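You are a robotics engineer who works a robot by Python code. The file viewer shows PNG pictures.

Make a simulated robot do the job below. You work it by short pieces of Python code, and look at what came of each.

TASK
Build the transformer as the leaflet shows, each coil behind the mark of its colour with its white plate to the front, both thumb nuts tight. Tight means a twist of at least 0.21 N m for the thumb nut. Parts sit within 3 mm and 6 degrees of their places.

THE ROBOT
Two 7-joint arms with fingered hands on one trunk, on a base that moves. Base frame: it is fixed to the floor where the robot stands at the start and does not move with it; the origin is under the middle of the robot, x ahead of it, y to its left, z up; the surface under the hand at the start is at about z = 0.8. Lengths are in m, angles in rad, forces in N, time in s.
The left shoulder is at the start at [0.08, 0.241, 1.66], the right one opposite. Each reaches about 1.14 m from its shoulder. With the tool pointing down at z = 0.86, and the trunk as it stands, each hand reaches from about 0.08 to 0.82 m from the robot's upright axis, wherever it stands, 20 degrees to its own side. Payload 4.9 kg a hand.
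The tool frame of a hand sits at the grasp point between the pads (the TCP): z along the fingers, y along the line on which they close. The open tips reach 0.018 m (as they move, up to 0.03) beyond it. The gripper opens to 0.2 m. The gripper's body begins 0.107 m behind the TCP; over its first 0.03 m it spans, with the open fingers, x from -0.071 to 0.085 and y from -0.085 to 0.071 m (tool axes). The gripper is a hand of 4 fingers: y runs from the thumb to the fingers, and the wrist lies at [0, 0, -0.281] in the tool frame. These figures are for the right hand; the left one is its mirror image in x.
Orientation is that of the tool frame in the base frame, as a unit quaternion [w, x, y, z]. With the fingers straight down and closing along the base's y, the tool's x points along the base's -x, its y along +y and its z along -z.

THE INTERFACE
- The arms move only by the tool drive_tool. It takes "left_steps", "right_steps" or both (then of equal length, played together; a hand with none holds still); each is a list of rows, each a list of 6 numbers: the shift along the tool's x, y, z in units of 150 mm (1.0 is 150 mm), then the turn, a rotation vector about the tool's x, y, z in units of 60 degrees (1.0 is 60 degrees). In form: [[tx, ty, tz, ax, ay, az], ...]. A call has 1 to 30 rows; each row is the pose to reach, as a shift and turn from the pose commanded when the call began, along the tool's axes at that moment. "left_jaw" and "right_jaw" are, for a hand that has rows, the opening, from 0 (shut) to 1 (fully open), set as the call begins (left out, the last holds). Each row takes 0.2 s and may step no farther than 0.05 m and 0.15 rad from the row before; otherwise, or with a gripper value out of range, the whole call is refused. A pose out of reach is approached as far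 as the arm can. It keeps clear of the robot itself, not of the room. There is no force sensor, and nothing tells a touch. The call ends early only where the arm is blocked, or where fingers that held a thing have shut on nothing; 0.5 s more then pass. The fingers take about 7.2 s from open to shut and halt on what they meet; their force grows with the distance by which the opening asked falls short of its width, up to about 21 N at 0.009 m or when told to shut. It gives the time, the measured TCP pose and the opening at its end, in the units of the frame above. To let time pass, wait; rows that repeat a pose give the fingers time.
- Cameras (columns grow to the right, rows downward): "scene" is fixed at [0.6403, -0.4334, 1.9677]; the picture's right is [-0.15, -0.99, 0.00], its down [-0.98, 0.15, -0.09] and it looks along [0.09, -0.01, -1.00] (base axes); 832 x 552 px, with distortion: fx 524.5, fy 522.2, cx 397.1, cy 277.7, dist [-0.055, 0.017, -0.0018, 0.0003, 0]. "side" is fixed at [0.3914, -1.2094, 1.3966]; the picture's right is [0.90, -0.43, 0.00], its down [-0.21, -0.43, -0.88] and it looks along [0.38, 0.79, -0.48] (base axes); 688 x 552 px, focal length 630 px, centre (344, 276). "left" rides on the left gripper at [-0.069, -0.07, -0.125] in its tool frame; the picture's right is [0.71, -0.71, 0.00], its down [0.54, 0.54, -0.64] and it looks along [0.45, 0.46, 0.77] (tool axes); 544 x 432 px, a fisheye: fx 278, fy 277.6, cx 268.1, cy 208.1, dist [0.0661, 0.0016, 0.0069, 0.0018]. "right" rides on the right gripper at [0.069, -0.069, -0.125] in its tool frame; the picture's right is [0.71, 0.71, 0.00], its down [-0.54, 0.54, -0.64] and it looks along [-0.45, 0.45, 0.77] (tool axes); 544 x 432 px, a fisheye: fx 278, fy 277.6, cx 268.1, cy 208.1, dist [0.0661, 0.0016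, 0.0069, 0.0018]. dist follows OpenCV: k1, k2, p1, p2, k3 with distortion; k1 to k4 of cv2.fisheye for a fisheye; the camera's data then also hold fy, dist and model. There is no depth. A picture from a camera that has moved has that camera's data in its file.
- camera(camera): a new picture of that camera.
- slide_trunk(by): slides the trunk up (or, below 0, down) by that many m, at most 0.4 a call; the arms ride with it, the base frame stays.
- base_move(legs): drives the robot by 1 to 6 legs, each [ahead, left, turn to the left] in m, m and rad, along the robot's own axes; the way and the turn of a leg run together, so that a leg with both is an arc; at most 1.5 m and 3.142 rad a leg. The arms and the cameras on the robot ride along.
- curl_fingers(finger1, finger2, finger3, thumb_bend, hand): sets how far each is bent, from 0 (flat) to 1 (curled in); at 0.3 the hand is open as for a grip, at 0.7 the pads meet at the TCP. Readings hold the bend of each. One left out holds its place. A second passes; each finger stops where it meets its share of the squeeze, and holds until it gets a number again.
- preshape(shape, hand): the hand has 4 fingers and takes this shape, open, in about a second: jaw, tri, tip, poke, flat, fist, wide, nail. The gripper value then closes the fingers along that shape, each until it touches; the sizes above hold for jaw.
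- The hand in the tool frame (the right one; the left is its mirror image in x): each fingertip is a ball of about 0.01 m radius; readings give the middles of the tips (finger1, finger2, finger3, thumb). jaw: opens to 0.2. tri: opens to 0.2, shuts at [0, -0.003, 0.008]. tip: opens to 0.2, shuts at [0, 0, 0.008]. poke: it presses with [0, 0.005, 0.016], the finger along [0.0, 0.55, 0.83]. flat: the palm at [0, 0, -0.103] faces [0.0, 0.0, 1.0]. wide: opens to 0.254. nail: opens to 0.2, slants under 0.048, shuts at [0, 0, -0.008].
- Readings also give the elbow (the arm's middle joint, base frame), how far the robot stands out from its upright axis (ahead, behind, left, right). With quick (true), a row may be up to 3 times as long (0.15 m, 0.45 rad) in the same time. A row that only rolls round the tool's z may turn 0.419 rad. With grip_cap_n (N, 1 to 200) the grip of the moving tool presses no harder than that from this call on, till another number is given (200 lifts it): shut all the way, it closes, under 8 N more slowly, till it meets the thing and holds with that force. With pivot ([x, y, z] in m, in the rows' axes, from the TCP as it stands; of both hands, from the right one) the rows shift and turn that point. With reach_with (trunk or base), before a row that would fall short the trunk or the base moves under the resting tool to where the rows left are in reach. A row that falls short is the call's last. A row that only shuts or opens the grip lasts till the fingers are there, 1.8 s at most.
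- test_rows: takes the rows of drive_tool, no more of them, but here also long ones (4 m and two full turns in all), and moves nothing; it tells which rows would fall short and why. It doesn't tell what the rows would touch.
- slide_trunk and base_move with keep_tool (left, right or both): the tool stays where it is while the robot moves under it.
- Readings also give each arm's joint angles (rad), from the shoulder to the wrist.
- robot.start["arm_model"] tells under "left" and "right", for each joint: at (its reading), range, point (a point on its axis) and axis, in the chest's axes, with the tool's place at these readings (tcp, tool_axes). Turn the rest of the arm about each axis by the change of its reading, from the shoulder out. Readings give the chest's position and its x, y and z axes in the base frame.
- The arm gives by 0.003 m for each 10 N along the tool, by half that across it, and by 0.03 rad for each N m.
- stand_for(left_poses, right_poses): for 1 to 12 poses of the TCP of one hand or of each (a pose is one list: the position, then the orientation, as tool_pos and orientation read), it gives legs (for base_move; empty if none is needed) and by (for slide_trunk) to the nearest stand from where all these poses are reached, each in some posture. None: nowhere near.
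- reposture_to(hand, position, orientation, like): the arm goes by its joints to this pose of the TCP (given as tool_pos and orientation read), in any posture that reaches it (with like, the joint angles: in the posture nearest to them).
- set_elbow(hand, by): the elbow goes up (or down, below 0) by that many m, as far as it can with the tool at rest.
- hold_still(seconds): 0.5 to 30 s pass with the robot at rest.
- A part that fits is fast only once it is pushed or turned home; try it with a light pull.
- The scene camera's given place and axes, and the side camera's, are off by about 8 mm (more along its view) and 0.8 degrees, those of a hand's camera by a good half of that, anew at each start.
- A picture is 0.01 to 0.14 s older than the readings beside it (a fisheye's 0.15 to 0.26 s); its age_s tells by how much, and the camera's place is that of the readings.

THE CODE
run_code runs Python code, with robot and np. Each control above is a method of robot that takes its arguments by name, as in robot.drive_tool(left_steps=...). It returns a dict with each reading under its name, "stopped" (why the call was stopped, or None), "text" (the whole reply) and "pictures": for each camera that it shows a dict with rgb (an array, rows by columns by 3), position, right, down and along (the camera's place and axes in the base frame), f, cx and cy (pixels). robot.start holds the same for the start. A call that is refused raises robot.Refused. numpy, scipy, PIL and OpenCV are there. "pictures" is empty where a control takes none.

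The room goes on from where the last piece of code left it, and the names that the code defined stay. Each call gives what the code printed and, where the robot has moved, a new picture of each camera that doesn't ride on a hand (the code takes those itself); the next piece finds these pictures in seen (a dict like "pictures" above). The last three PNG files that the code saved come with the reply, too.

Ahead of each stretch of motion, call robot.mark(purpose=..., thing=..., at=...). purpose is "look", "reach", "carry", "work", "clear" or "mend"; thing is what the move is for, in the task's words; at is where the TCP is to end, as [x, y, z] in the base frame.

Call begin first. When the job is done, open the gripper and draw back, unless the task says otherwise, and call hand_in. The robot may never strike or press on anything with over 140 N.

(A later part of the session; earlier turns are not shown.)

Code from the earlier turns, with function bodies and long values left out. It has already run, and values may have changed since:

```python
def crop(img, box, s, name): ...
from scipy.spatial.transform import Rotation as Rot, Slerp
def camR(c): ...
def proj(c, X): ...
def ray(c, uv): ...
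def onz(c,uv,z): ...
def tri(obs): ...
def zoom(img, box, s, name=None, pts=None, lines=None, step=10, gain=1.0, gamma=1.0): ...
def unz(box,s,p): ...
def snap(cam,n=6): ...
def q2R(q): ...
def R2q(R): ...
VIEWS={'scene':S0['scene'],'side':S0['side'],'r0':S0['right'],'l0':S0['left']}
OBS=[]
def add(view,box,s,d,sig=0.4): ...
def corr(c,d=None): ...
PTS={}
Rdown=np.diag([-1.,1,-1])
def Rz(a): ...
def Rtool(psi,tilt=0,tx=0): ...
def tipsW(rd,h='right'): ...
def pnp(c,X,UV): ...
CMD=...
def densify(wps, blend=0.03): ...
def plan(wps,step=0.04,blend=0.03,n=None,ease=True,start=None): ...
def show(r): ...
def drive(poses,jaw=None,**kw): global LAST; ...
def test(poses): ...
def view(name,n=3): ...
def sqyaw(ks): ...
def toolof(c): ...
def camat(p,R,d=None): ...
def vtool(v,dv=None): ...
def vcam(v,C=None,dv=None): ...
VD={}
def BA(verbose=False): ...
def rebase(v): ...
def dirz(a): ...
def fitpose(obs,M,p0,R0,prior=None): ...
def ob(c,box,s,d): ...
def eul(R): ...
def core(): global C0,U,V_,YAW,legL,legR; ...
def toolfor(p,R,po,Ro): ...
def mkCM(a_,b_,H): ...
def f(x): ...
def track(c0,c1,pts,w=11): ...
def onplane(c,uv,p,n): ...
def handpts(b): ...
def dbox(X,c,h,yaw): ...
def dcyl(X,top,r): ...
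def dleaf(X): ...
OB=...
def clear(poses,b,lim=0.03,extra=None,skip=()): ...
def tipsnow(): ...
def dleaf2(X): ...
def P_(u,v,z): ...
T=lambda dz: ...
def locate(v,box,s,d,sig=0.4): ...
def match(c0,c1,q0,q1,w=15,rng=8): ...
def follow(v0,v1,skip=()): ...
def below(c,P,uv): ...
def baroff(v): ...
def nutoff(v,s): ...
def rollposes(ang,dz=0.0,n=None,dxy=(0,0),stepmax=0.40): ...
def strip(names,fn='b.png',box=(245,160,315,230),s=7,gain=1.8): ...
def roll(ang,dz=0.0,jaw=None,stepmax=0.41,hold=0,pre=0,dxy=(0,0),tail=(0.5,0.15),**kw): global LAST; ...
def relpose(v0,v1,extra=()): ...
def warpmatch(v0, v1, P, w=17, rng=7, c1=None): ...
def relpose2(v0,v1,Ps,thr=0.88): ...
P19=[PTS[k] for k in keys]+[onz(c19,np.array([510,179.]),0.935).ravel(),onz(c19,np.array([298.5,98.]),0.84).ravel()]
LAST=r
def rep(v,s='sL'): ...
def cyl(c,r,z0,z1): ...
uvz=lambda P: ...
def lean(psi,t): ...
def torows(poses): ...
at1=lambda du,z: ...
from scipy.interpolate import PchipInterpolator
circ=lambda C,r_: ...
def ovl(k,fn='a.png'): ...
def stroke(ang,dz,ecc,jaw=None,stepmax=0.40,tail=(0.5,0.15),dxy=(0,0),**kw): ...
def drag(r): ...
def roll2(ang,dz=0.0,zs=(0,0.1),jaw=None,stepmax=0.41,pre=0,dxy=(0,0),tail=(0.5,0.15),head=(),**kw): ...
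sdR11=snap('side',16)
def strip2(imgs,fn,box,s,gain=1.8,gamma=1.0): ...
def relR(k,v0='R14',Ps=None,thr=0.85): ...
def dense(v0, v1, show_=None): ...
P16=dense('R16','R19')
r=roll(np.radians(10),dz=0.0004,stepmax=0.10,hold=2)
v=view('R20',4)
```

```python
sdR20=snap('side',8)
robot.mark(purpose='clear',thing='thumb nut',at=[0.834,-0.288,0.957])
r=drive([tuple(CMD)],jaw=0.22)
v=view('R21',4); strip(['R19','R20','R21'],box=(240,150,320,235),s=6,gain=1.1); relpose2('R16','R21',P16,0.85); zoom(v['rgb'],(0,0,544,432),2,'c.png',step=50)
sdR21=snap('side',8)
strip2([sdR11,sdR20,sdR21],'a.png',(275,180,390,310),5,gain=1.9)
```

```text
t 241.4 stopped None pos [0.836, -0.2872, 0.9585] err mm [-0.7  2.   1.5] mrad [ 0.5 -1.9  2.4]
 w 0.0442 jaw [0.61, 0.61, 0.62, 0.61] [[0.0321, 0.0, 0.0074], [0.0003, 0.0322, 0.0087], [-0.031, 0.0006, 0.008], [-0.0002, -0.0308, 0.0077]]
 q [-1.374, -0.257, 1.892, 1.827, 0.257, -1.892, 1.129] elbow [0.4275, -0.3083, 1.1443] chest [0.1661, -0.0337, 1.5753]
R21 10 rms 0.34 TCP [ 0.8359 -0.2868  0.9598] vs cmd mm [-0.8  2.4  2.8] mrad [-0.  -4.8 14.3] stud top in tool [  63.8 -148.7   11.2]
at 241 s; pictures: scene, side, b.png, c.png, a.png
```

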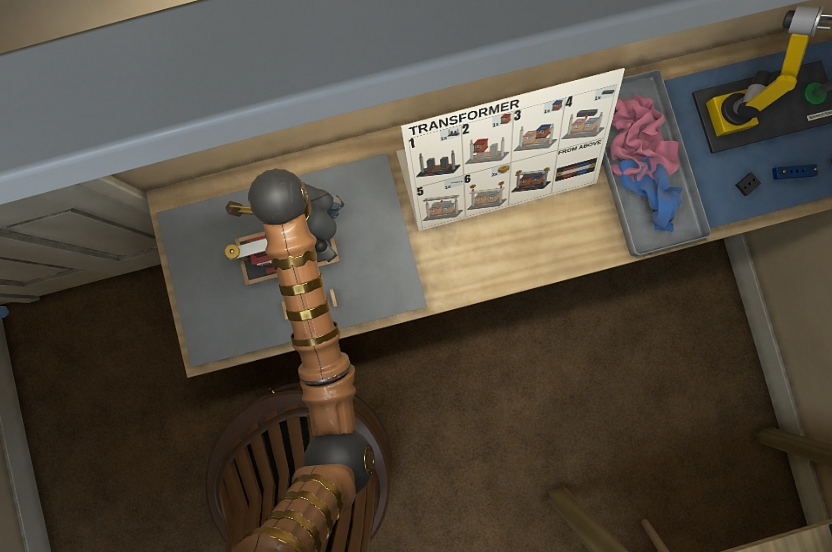

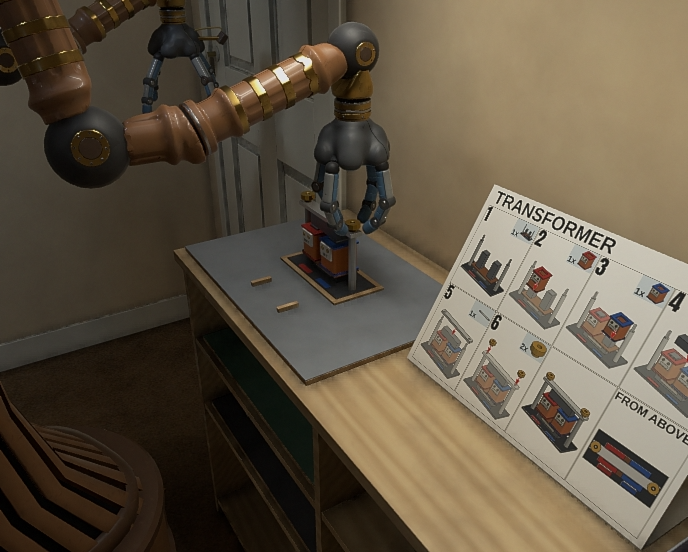

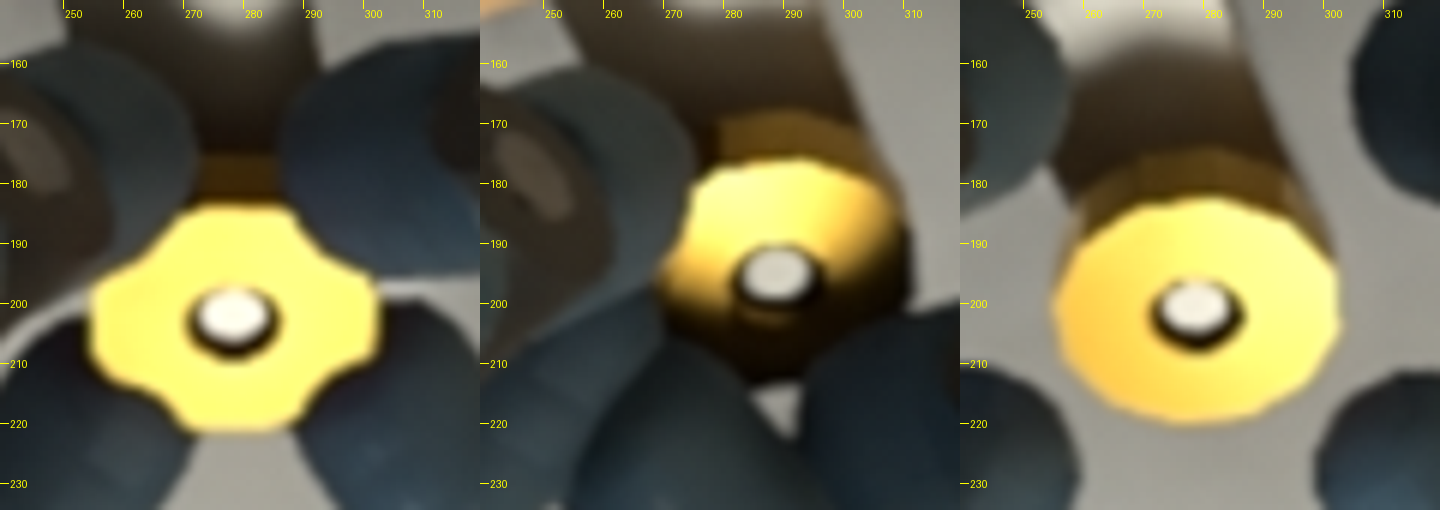

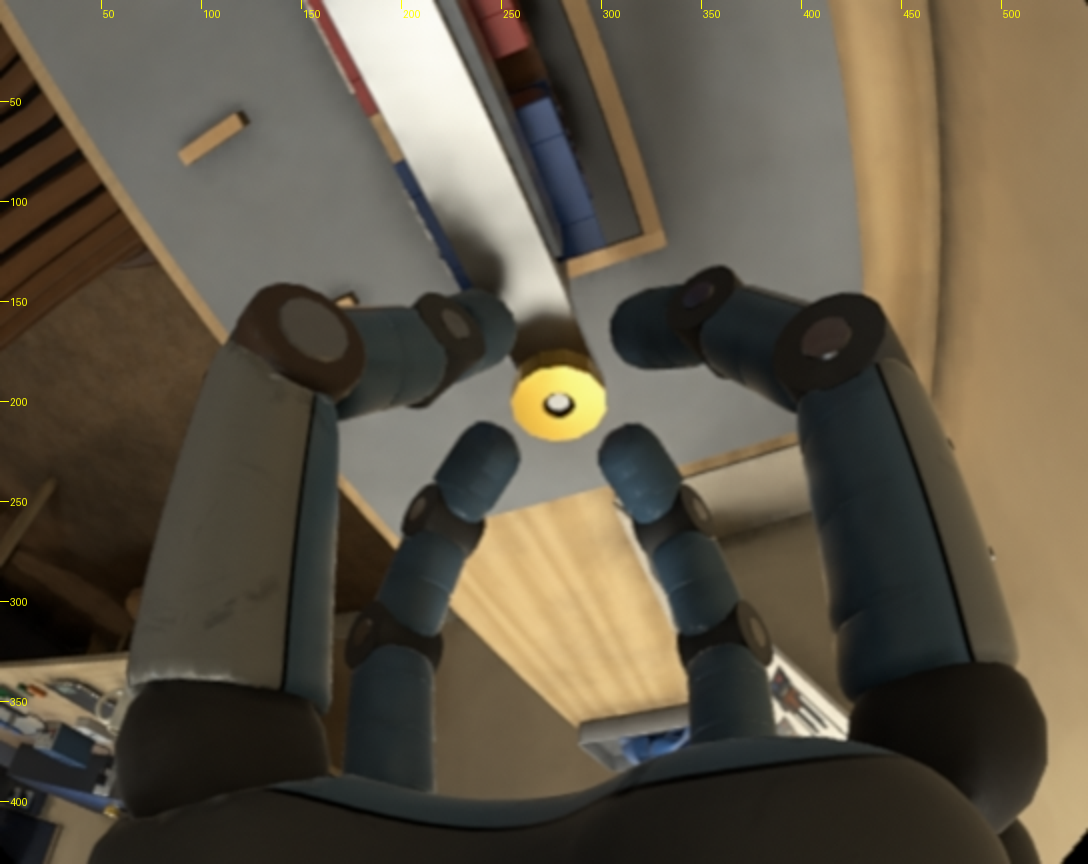

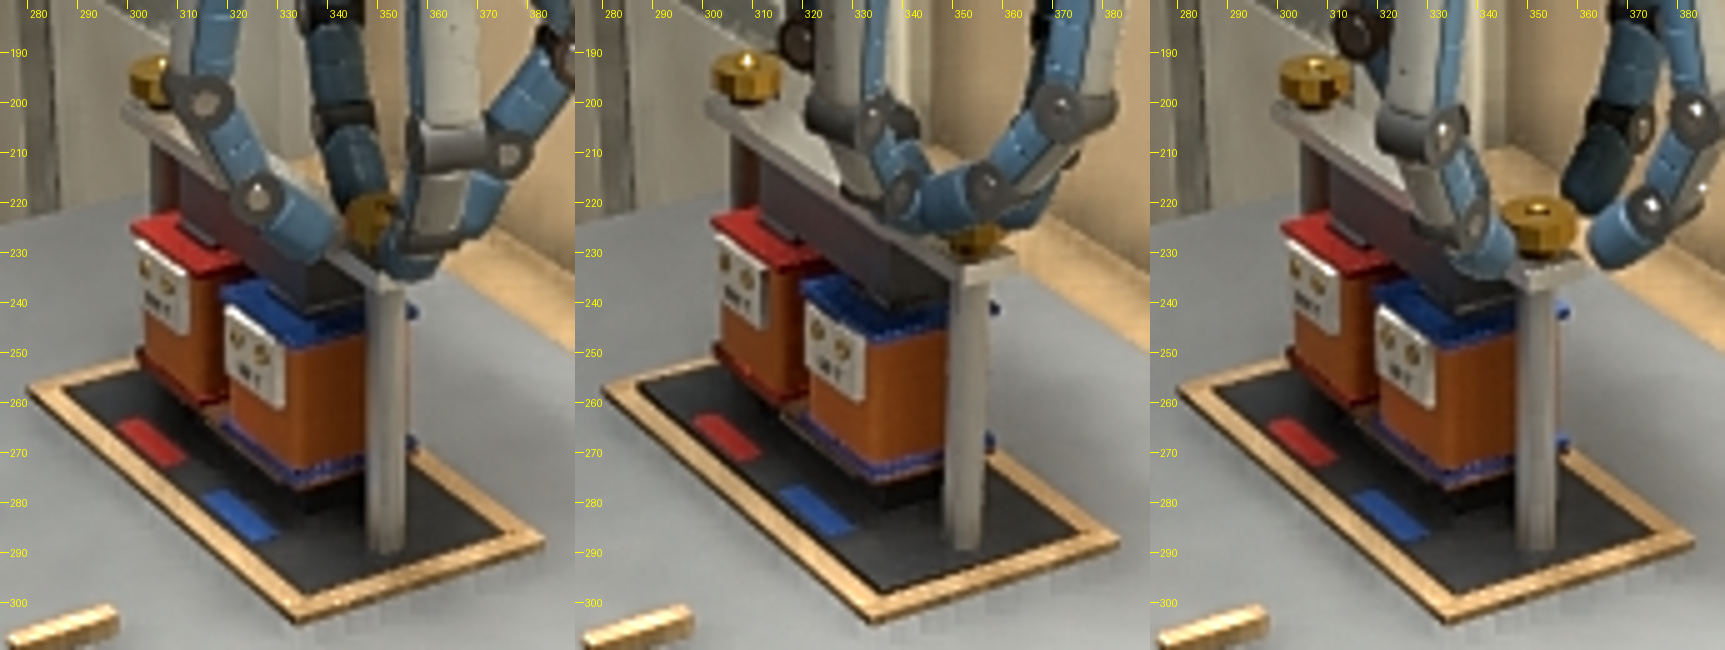

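```python
OB.pop('n1',None); OB['nutR']=cyl(PTS['sR'],0.0142,0.934,0.9495)
p0,R0=CMD
a_now=np.degrees(np.arctan2(*((q2R(LAST['right_orientation'])@Rdown.T)[[1,0],0])))
a30=np.degrees(np.arctan2(*((q2R(VIEWS['L30']['rd']['right_orientation'])@Rdown.T)[[1,0],0])))
turn=(a_now-(a30+6.5))%360; print(a_now,a30,turn)
dxy=np.r_[(PTS['sL']-PTS['sR'])[:2],0]; up=np.array([0,0,1.])
tk=np.array([0,2,3.2,6,8.8,10,12,13])
Pk=np.array([p0,p0+.019*up,p0+.024*up+.06*dxy,p0+.026*up+.5*dxy,p0+.024*up+.94*dxy,p0+.018*up+dxy,p0+0.001*up+dxy,p0-.001*up+dxy])
pp=PchipInterpolator(tk,Pk)
path=[(pp(i),R0@Rot.from_rotvec([0,0,np.radians(turn)*np.clip((i-1)/9,0,1)]).as_matrix()) for i in range(1,14)]
m=clear(path,[.613]*4,lim=0.04); print(max(np.linalg.norm(path[i+1][0]-path[i][0]) for i in range(12)))
test(path+[(path[-1][0],path[-1][1]@Rot.from_rotvec([0,0,0.35]).as_matrix())])
if m>0.004:
    robot.mark(purpose='reach',thing='thumb nut',at=[0.816,-0.126,0.955])
    r=drive(path,jaw=0.2)
    v=view('L31',4); P19n=[P for i,P in enumerate(P19) if i not in (4,9,12)]
    relpose2('L19','L31',P19n); strip(['L30','R17','L31'],box=(240,150,320,235),s=6,gain=1.4); zoom(v['rgb'],(0,0,544,432),2,'c.png',step=50)
```

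```text
-150.34375461973715 143.89118138714124 59.2650639931216
{'shelf': (32.7, 'wrist', 5), 'postL': (15.4, 'f3', 12), 'postR': (15.0, 'f2', 3.25), 'red': (36.0, 'f2', 12), 'yoke': (12.7, 'f2', 12), 'bar': (3.5, 'f2', 12), 'nutL': (4.7, 'f3', 11.25), 'nutR': (8.4, 'f3', 0)}
0.028942484072877323
every row is in reach
right fingertips at the last pose, as now bent (base frame): [[0.837, -0.149, 0.948], [0.792, -0.146, 0.948], [0.796, -0.101, 0.948], [0.84, -0.105, 0.948]]
at 241 s; pictures: scene, side
```

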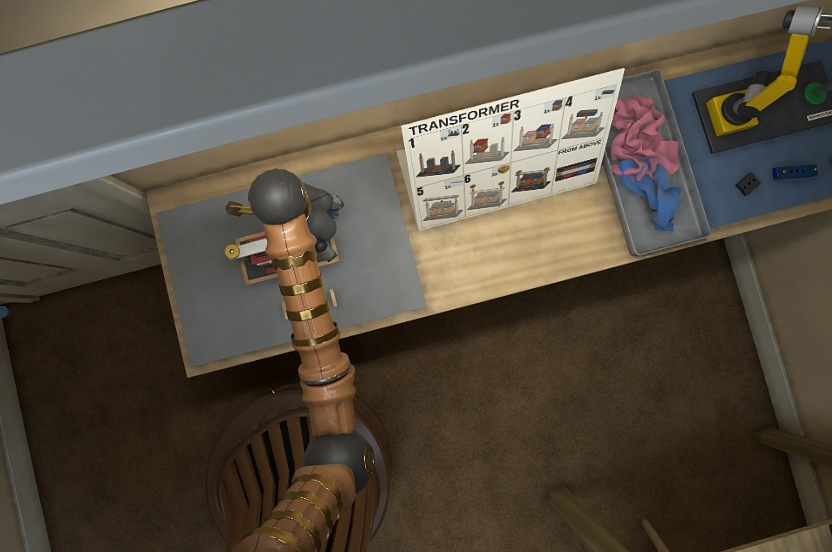

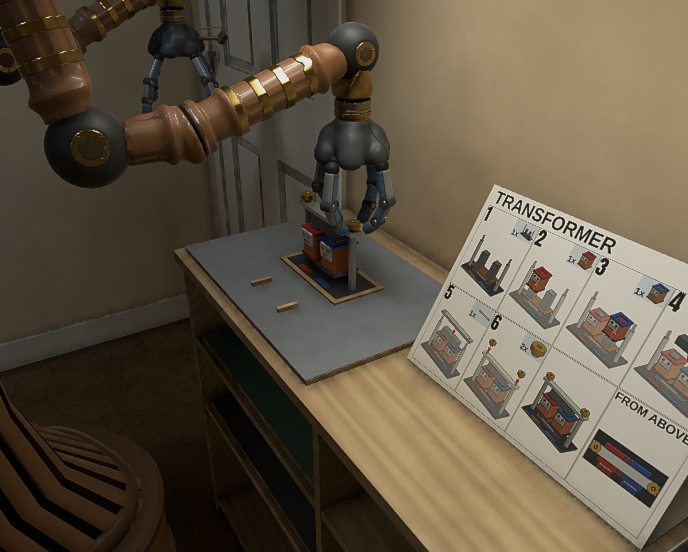

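```python
robot.mark(purpose='reach',thing='thumb nut',at=[0.816,-0.126,0.955])
r=drive(path,jaw=0.2)
v=view('L31',4); P19n=[P for i,P in enumerate(P19) if i not in (4,9,12)]
relpose2('L19','L31',P19n); strip(['L30','R17','L31'],box=(240,150,320,235),s=6,gain=1.4); zoom(v['rgb'],(0,0,544,432),2,'c.png',step=50)
```

```text
t 244.1 stopped None pos [0.8162, -0.1235, 0.957] err mm [-2.2  3.1  1. ] mrad [ 2.8 -4.9  3.5]
 w 0.0395 jaw [0.62, 0.62, 0.62, 0.62] [[0.0295, 0.0001, 0.0084], [0.0001, 0.0291, 0.0089], [-0.0293, 0.0001, 0.0078], [-0.0005, -0.0301, 0.0075]]
 q [-1.566, -0.216, 1.766, 1.88, 0.227, -1.906, 2.484] elbow [0.436, -0.2718, 1.1375] chest [0.1645, -0.0322, 1.5739]
L31 9 rms 0.26 TCP [ 0.8151 -0.1244  0.9575] vs cmd mm [-3.3  2.3  1.5] mrad [  4.3 -11.2   3.4] stud top in tool [1.5 1.3 9.1]
at 244 s; pictures: scene, side, b.png, c.png
```

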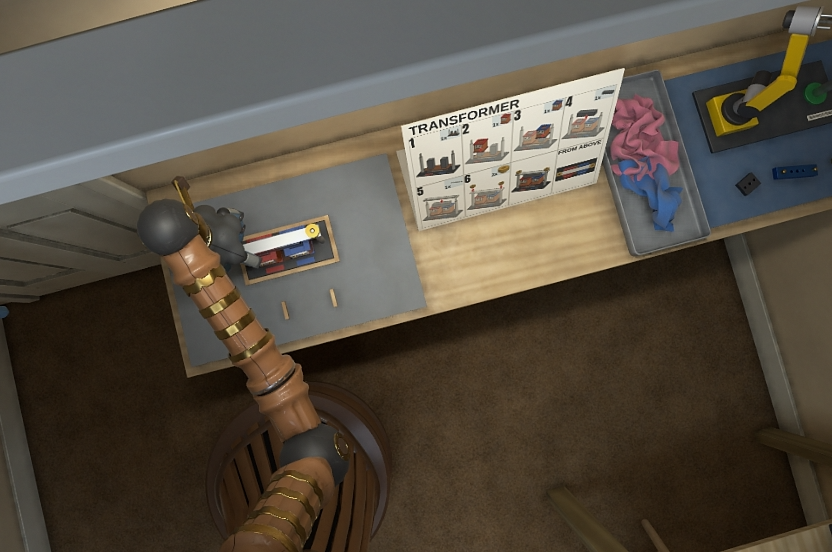

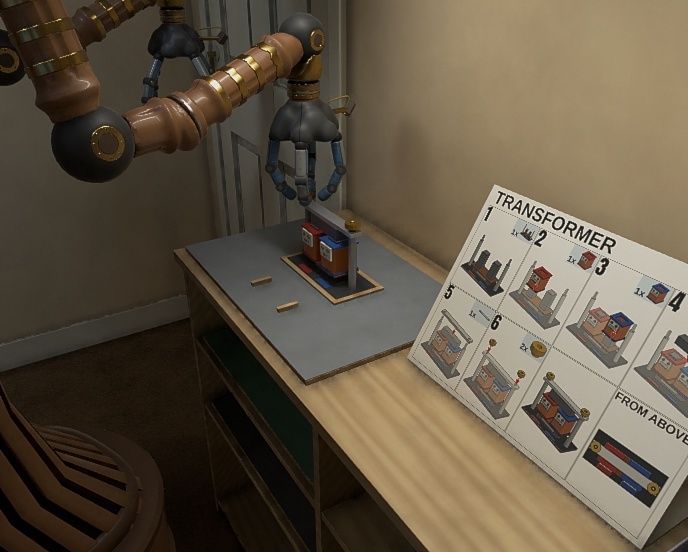

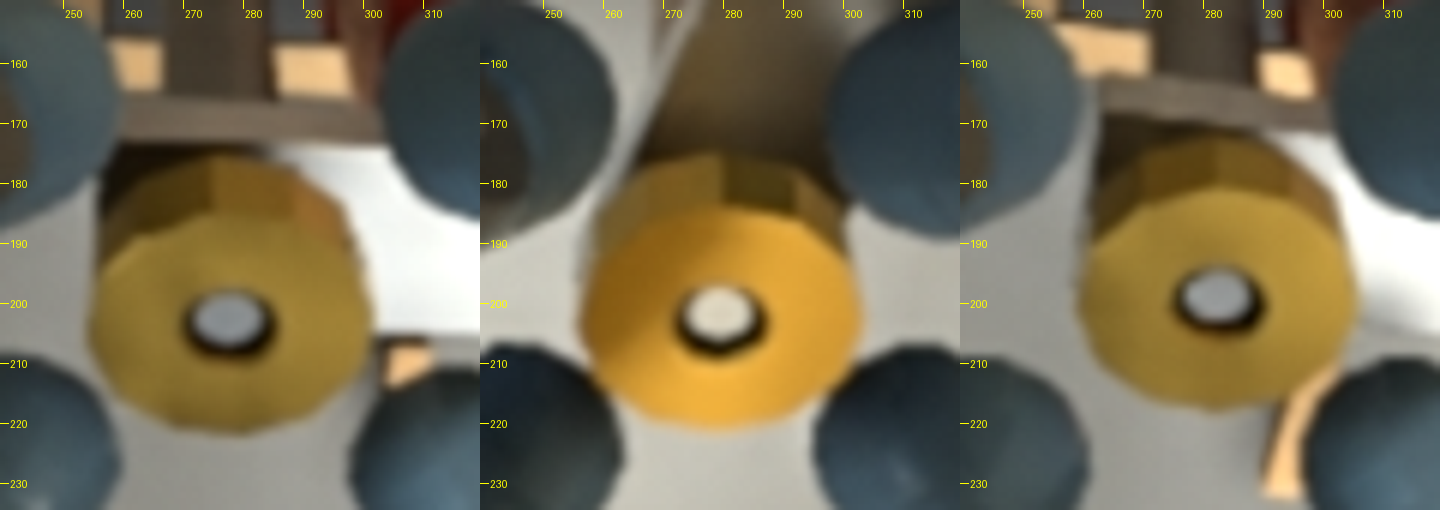

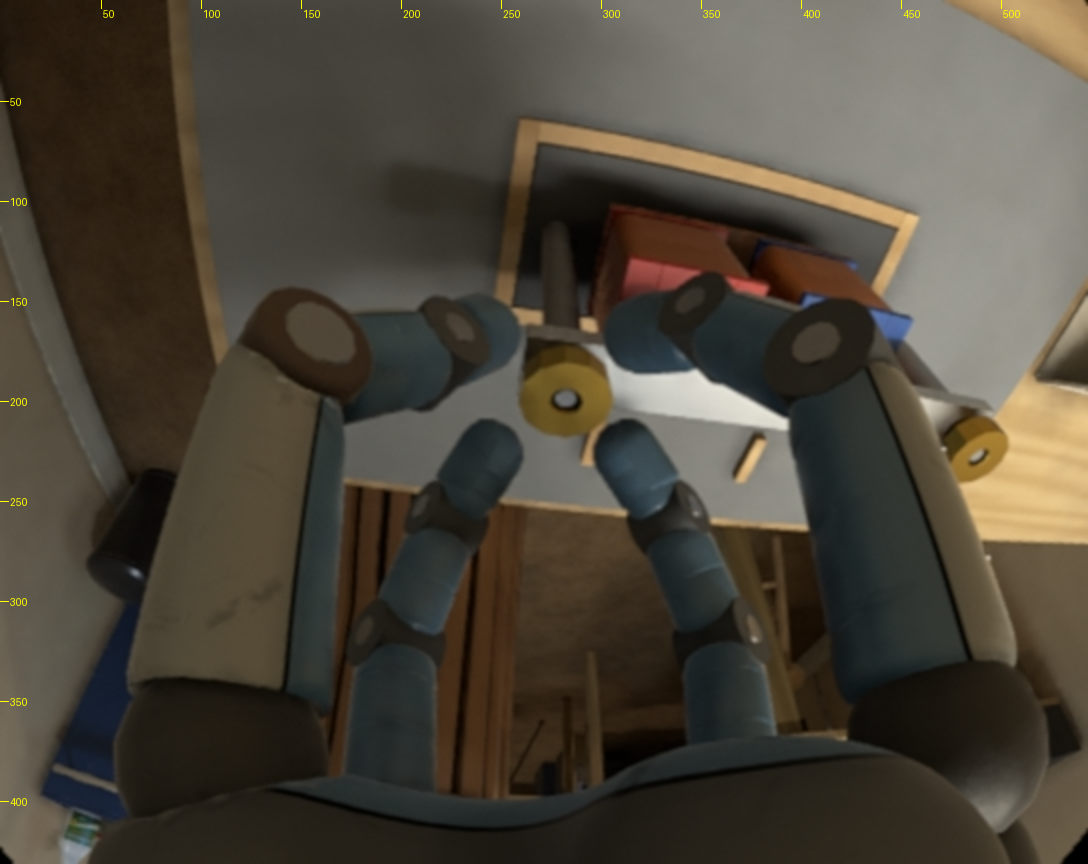

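```python
p0,R0=CMD
d=np.array([0.0008,-0.0018,-0.0022]); R1_=Rot.from_rotvec([-0.002,0.006,0]).as_matrix()@R0
r=drive([(p0+d*.7,R1_),(p0+d,R1_),(p0+d,R1_)])
v=view('L32',4); relpose2('L19','L32',P19n); strip(['R17','L32'],box=(240,150,320,235),s=8,gain=1.4)
```

```text
t 244.8 stopped None pos [0.8161, -0.1255, 0.9549] err mm [-3.1  2.9  1.1] mrad [-0.8 -1.1  5.5]
 w 0.0395 jaw [0.62, 0.62, 0.62, 0.62] [[0.0295, 0.0001, 0.0084], [0.0001, 0.0291, 0.0089], [-0.0293, 0.0001, 0.0078], [-0.0005, -0.0301, 0.0075]]
 q [-1.583, -0.23, 1.777, 1.866, 0.237, -1.908, 2.491] elbow [0.441, -0.2754, 1.1405] chest [0.1647, -0.0324, 1.5739]
L32 7 rms 0.1 TCP [ 0.8163 -0.1272  0.9541] vs cmd mm [-2.9  1.3  0.3] mrad [-3.6 -4.4  4.4] stud top in tool [-0.8 -0.6  5.6]
at 245 s; pictures: scene, side, b.png
```

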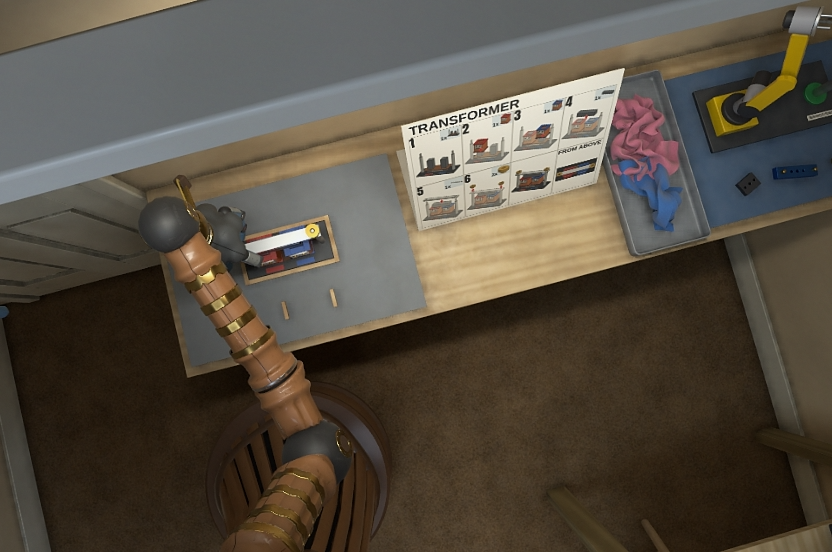

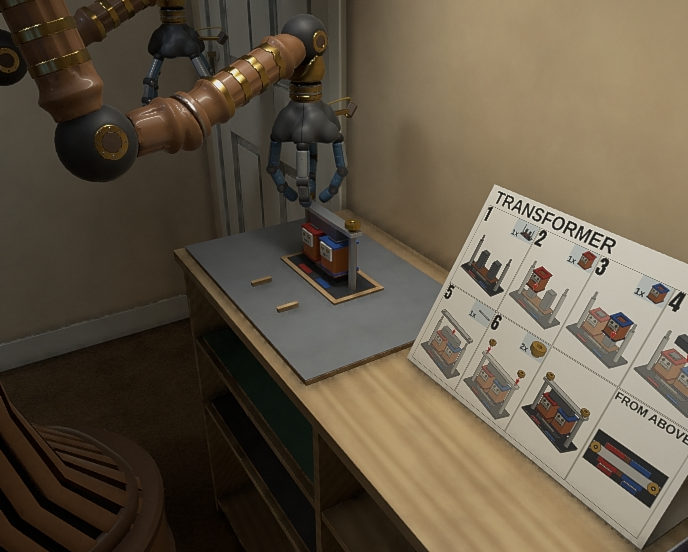

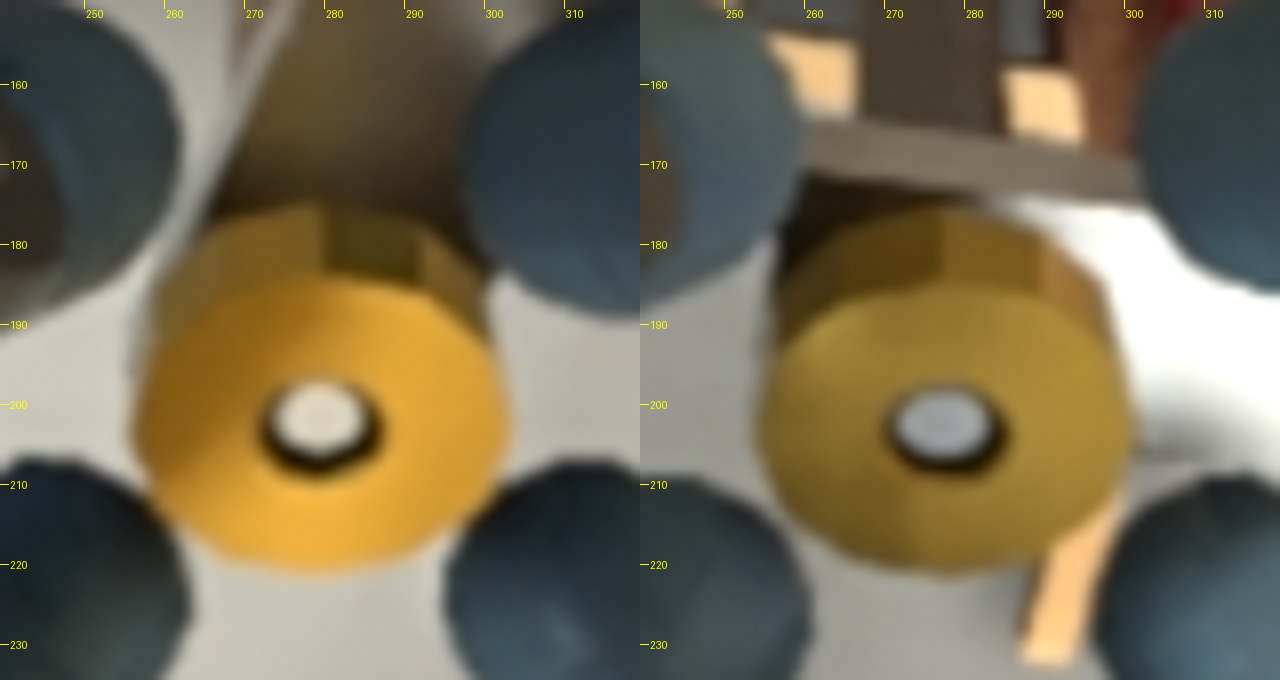

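```python
robot.mark(purpose='work',thing='thumb nut',at=[0.816,-0.126,0.9545])
r=roll(np.radians(15),jaw=0.0,pre=1,stepmax=0.09,hold=2); d=drag(r)
v=view('L33',4); relpose2('L19','L33',P19n); strip(['L32','L33'],box=(240,150,320,235),s=8,gain=1.7)
```

```text
t 247.9 stopped None pos [0.8171, -0.1241, 0.9539] err mm [-2.1  4.3  0.1] mrad [ 5.4 -3.  20.4]
 w 0.0216 jaw [0.66, 0.66, 0.66, 0.66] [[0.0204, -0.0043, 0.0084], [0.0032, 0.0201, 0.0069], [-0.02, 0.0036, 0.0068], [-0.0005, -0.0199, 0.0071]]
 q [-1.607, -0.19, 1.834, 1.869, 0.199, -1.909, 2.695] elbow [0.4304, -0.2603, 1.1363] chest [0.1647, -0.0319, 1.5739]
 turn left [0.349, -6.283]
 drag mm [4.3 3.2 3.6]
L33 10 rms 0.15 TCP [ 0.8164 -0.1258  0.954 ] vs cmd mm [-2.8  2.6  0.2] mrad [ 4.  -9.9 16.4] stud top in tool [-0.1  0.8  5.5]
at 248 s; pictures: scene, side, b.png
```

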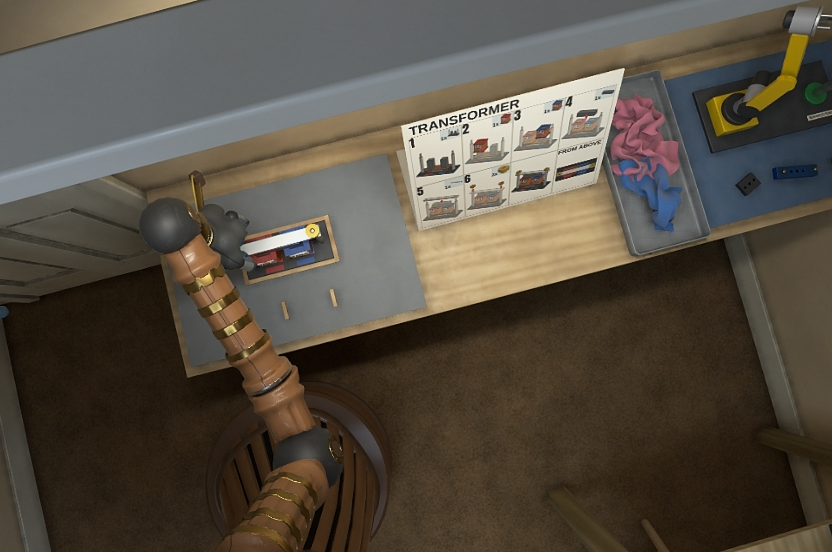

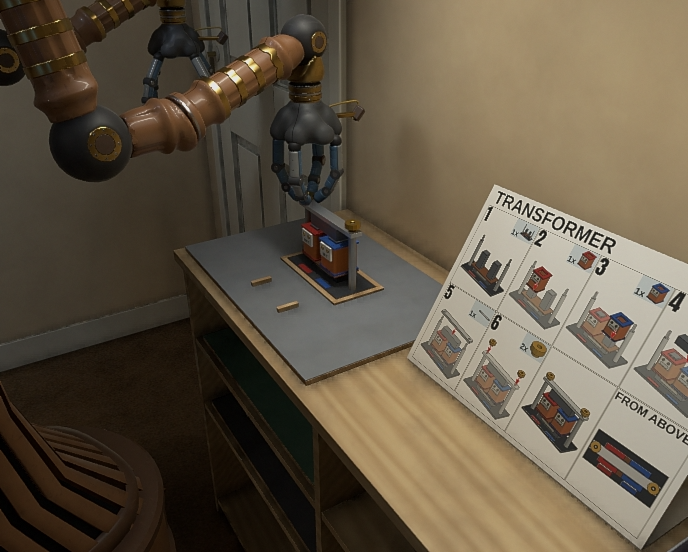

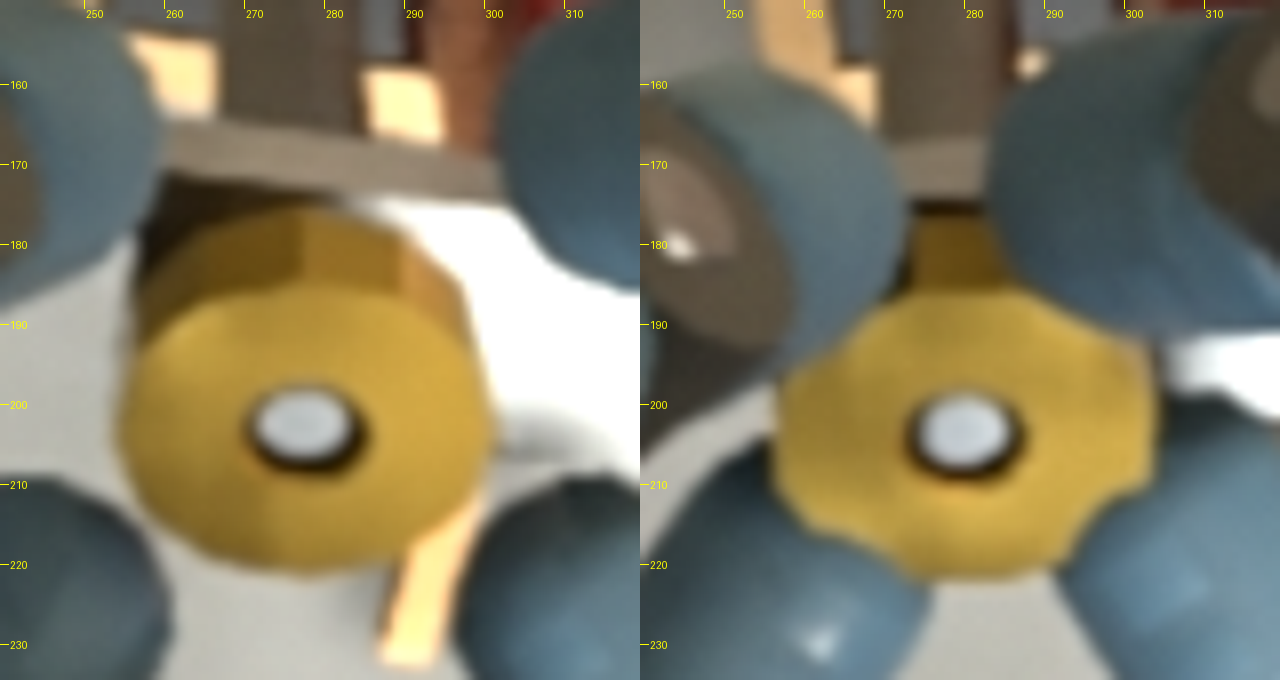

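```python
r=robot.hold_still(seconds=0.5); LAST=r; show(r); drag(r)
v=view('L34',2); relpose2('L19','L34',P19n); strip(['L33','L34'],box=(240,150,320,235),s=8,gain=1.7)
```

```text
t 248.4 stopped None pos [0.8173, -0.1243, 0.9539] err mm [-1.9  4.1  0.1] mrad [ 7.3 -3.8 22.9]
 w 0.0222 jaw [0.66, 0.66, 0.66, 0.66] [[0.0204, -0.0043, 0.0084], [0.0032, 0.0201, 0.0069], [-0.0202, 0.0022, 0.0069], [-0.0005, -0.0199, 0.0071]]
 q [-1.607, -0.19, 1.833, 1.869, 0.201, -1.908, 2.691] elbow [0.4304, -0.2603, 1.1363] chest [0.1648, -0.0319, 1.5739]
 drag mm [4.3 3.2 2.2]
L34 10 rms 0.17 TCP [ 0.8167 -0.1259  0.954 ] vs cmd mm [-2.5  2.5  0.2] mrad [ 5.4 -9.7 20. ] stud top in tool [-0.4  0.8  5.6]
at 248 s; pictures: scene, side, b.png
```

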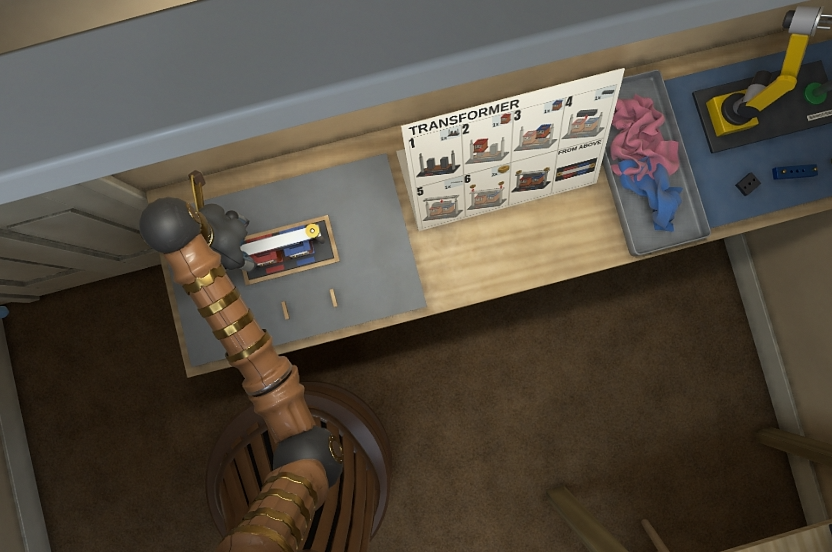

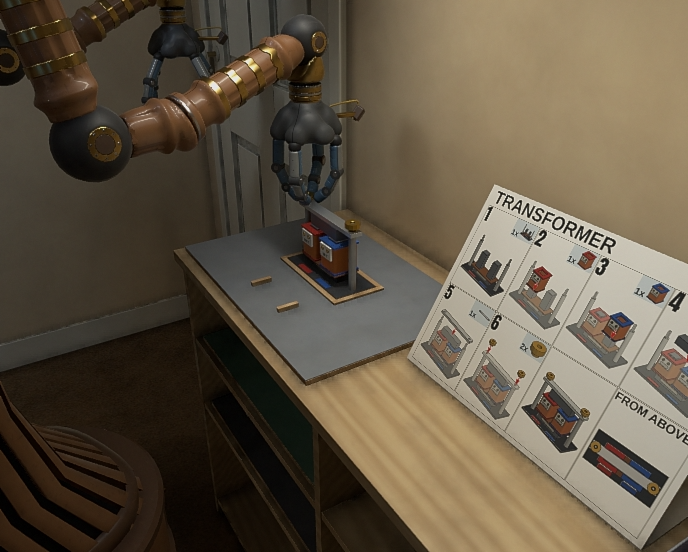

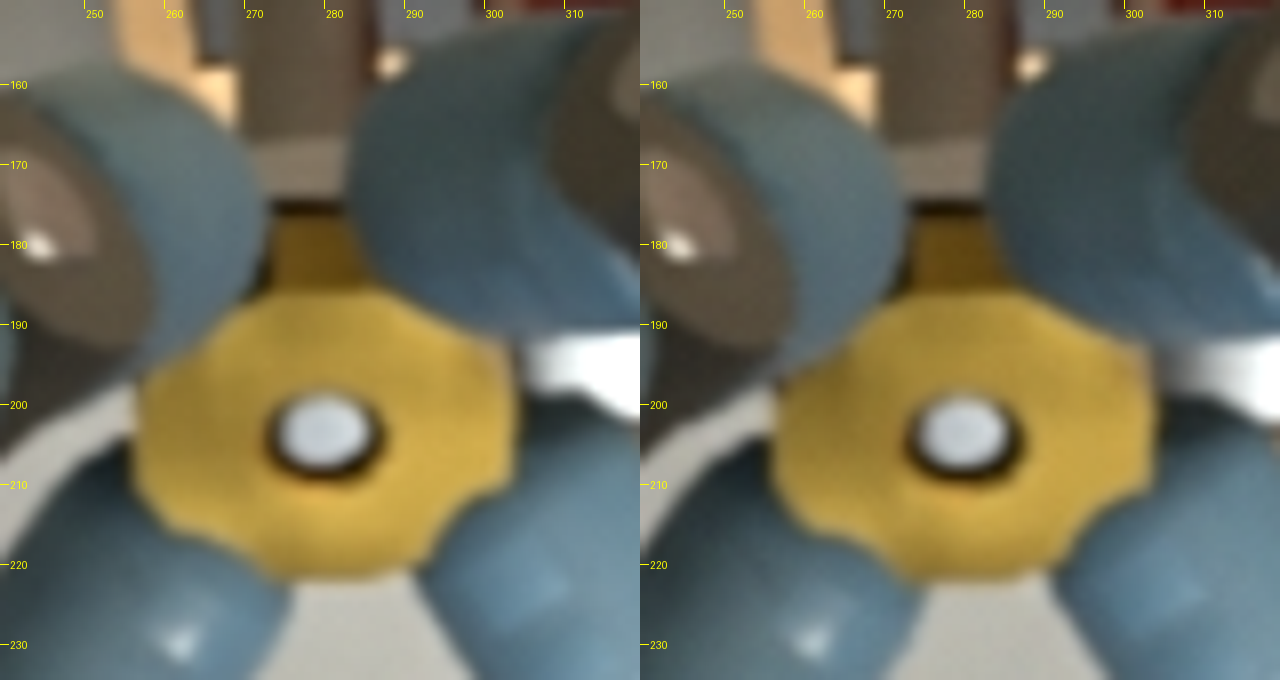

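```python
robot.mark(purpose='clear',thing='thumb nut',at=[0.816,-0.126,0.9545])
r=drive([tuple(CMD)],jaw=0.25)
v=view('L35',4); relpose2('L19','L35',P19n); strip(['L34','L35'],box=(240,150,320,235),s=8,gain=1.7); zoom(v['rgb'],(0,0,544,432),2,'c.png',step=50)
```

```text
t 250.1 stopped None pos [0.8171, -0.127, 0.9551] err mm [-2.1  1.4  1.3] mrad [ 1.7 -1.5  5.9]
 w 0.0505 jaw [0.6, 0.6, 0.6, 0.6] [[0.0343, -0.0002, 0.0076], [0.0012, 0.0351, 0.0074], [-0.0336, -0.0007, 0.0084], [-0.0001, -0.0349, 0.0081]]
 q [-1.614, -0.194, 1.838, 1.866, 0.201, -1.913, 2.709] elbow [0.4352, -0.2625, 1.1353] chest [0.1646, -0.0322, 1.5739]
L35 10 rms 0.23 TCP [ 0.8162 -0.1265  0.9541] vs cmd mm [-3.   2.   0.4] mrad [ 0.7 -5.5  5. ] stud top in tool [-0.4  0.1  5.7]
at 250 s; pictures: scene, side, b.png, c.png
```

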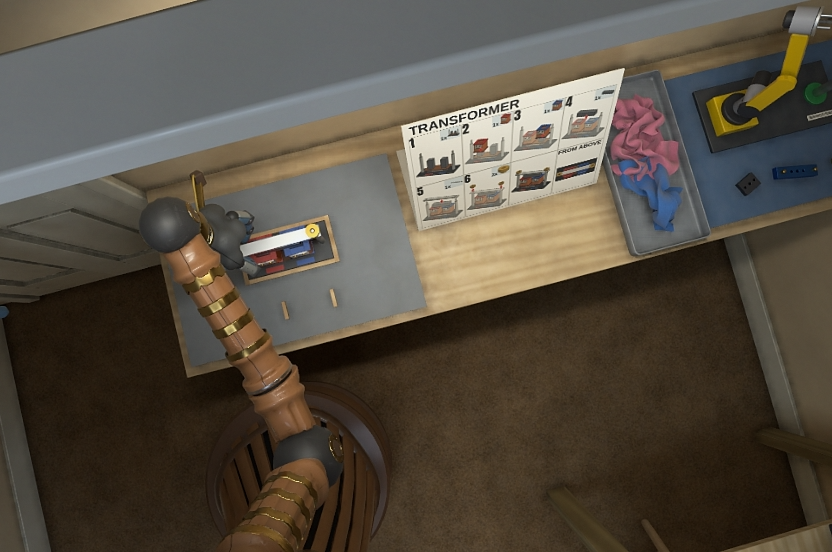

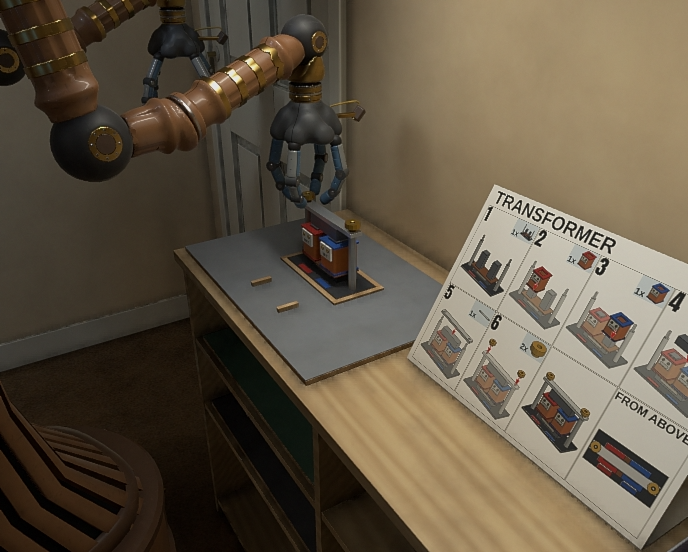

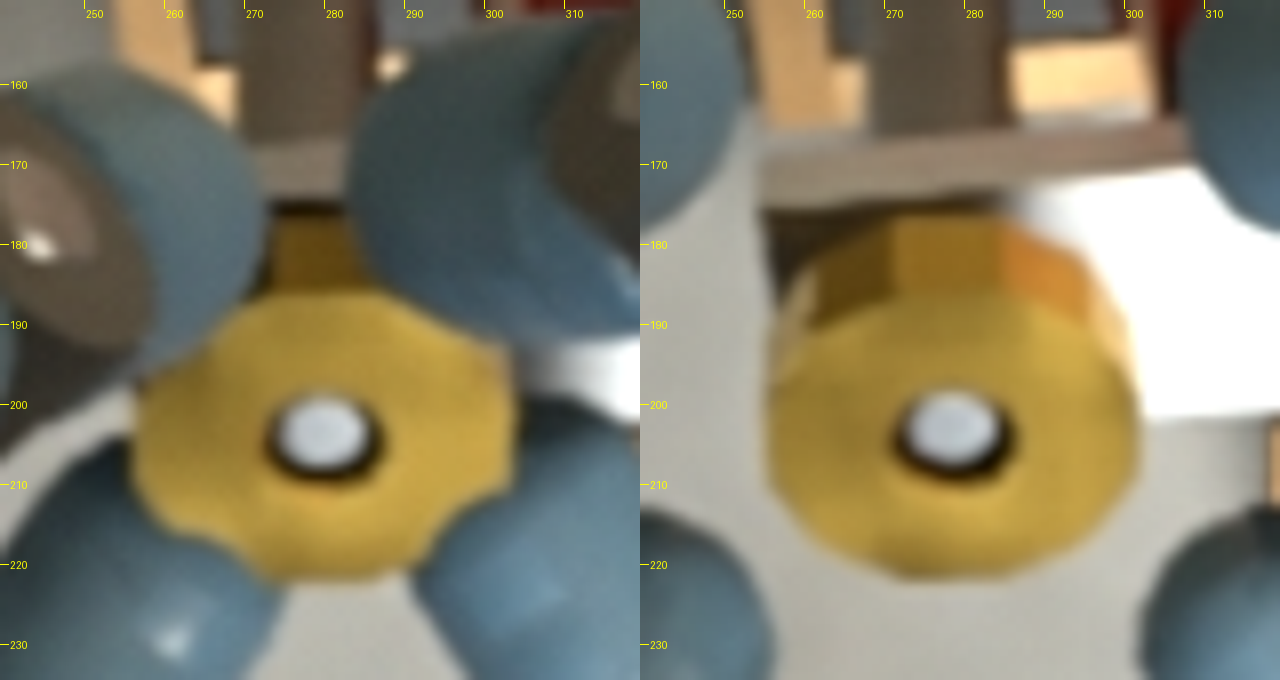

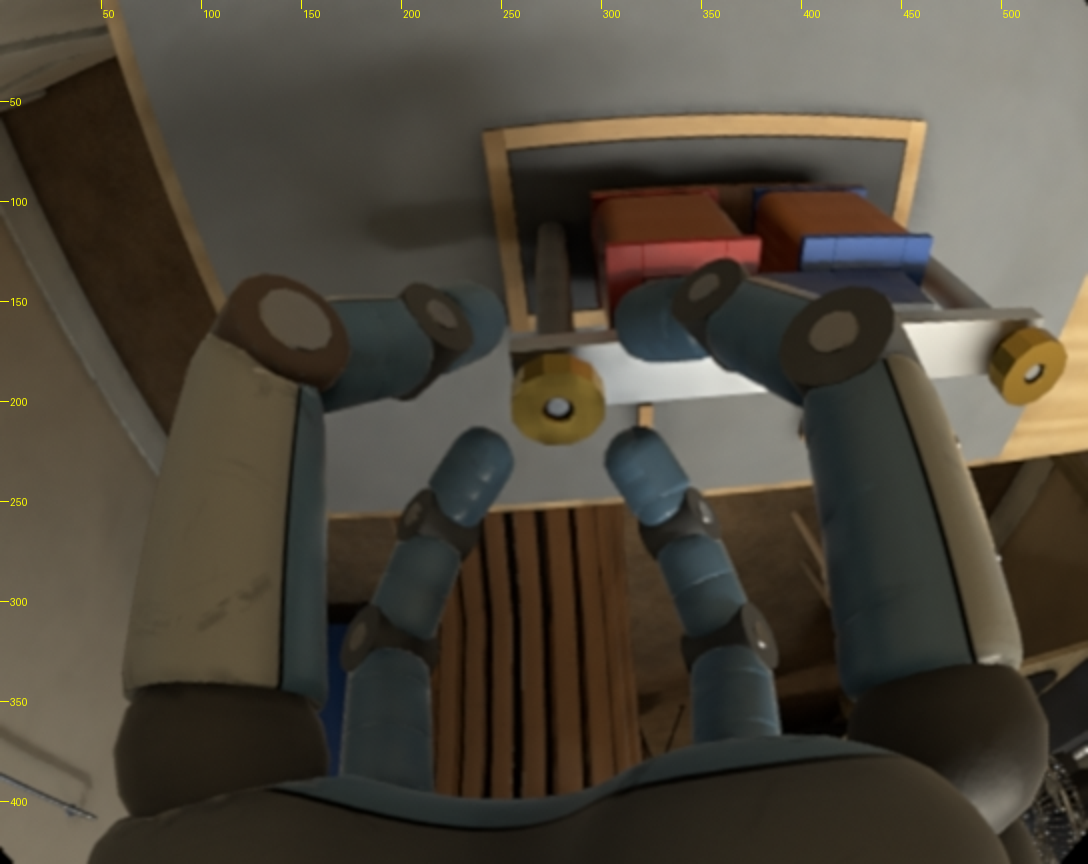

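```python
sdF=snap('side',24); VIEWS['sideF']=sdF
def boxlines(c,du,dv,hu,hv,z0,z1):
    cs=[(1,1),(1,-1),(-1,-1),(-1,1),(1,1)]
    L=[proj(c,np.array([P_(du+a*hu,dv+b*hv,z) for a,b in cs])) for z in (z0,z1)]
    L+=[proj(c,np.array([P_(du+a*hu,dv+b*hv,z) for z in (z0,z1)])) for a,b in cs[:4]]
    return L
def corners(c,du,dv,hu,hv,zs): return proj(c,np.array([P_(du+a*hu,dv+b*hv,z) for a in (1,-1) for b in (1,-1) for z in zs]))
c=vcam('sideF')
zoom(sdF['rgb'],(292,185,368,285),11,'a.png',gain=2.3,gamma=0.8,pts=corners(c,.0016,.0011,.0135,.0485,(.9021,.9259)))
zoom(VIEWS['L35']['rgb'],(380,85,540,210),7,'b.png',gain=1.7,pts=corners(vcam('L35'),.0016,.0011,.0135,.0485,(.9021,.9259)))
zoom(VIEWS['L29']['rgb'],(300,90,520,215),6,'c.png',gain=1.7,pts=corners(vcam('L29'),.0016,.0011,.0135,.0485,(.9021,.9259)))
```

```text
at 250 s; pictures: a.png, b.png, c.png
```

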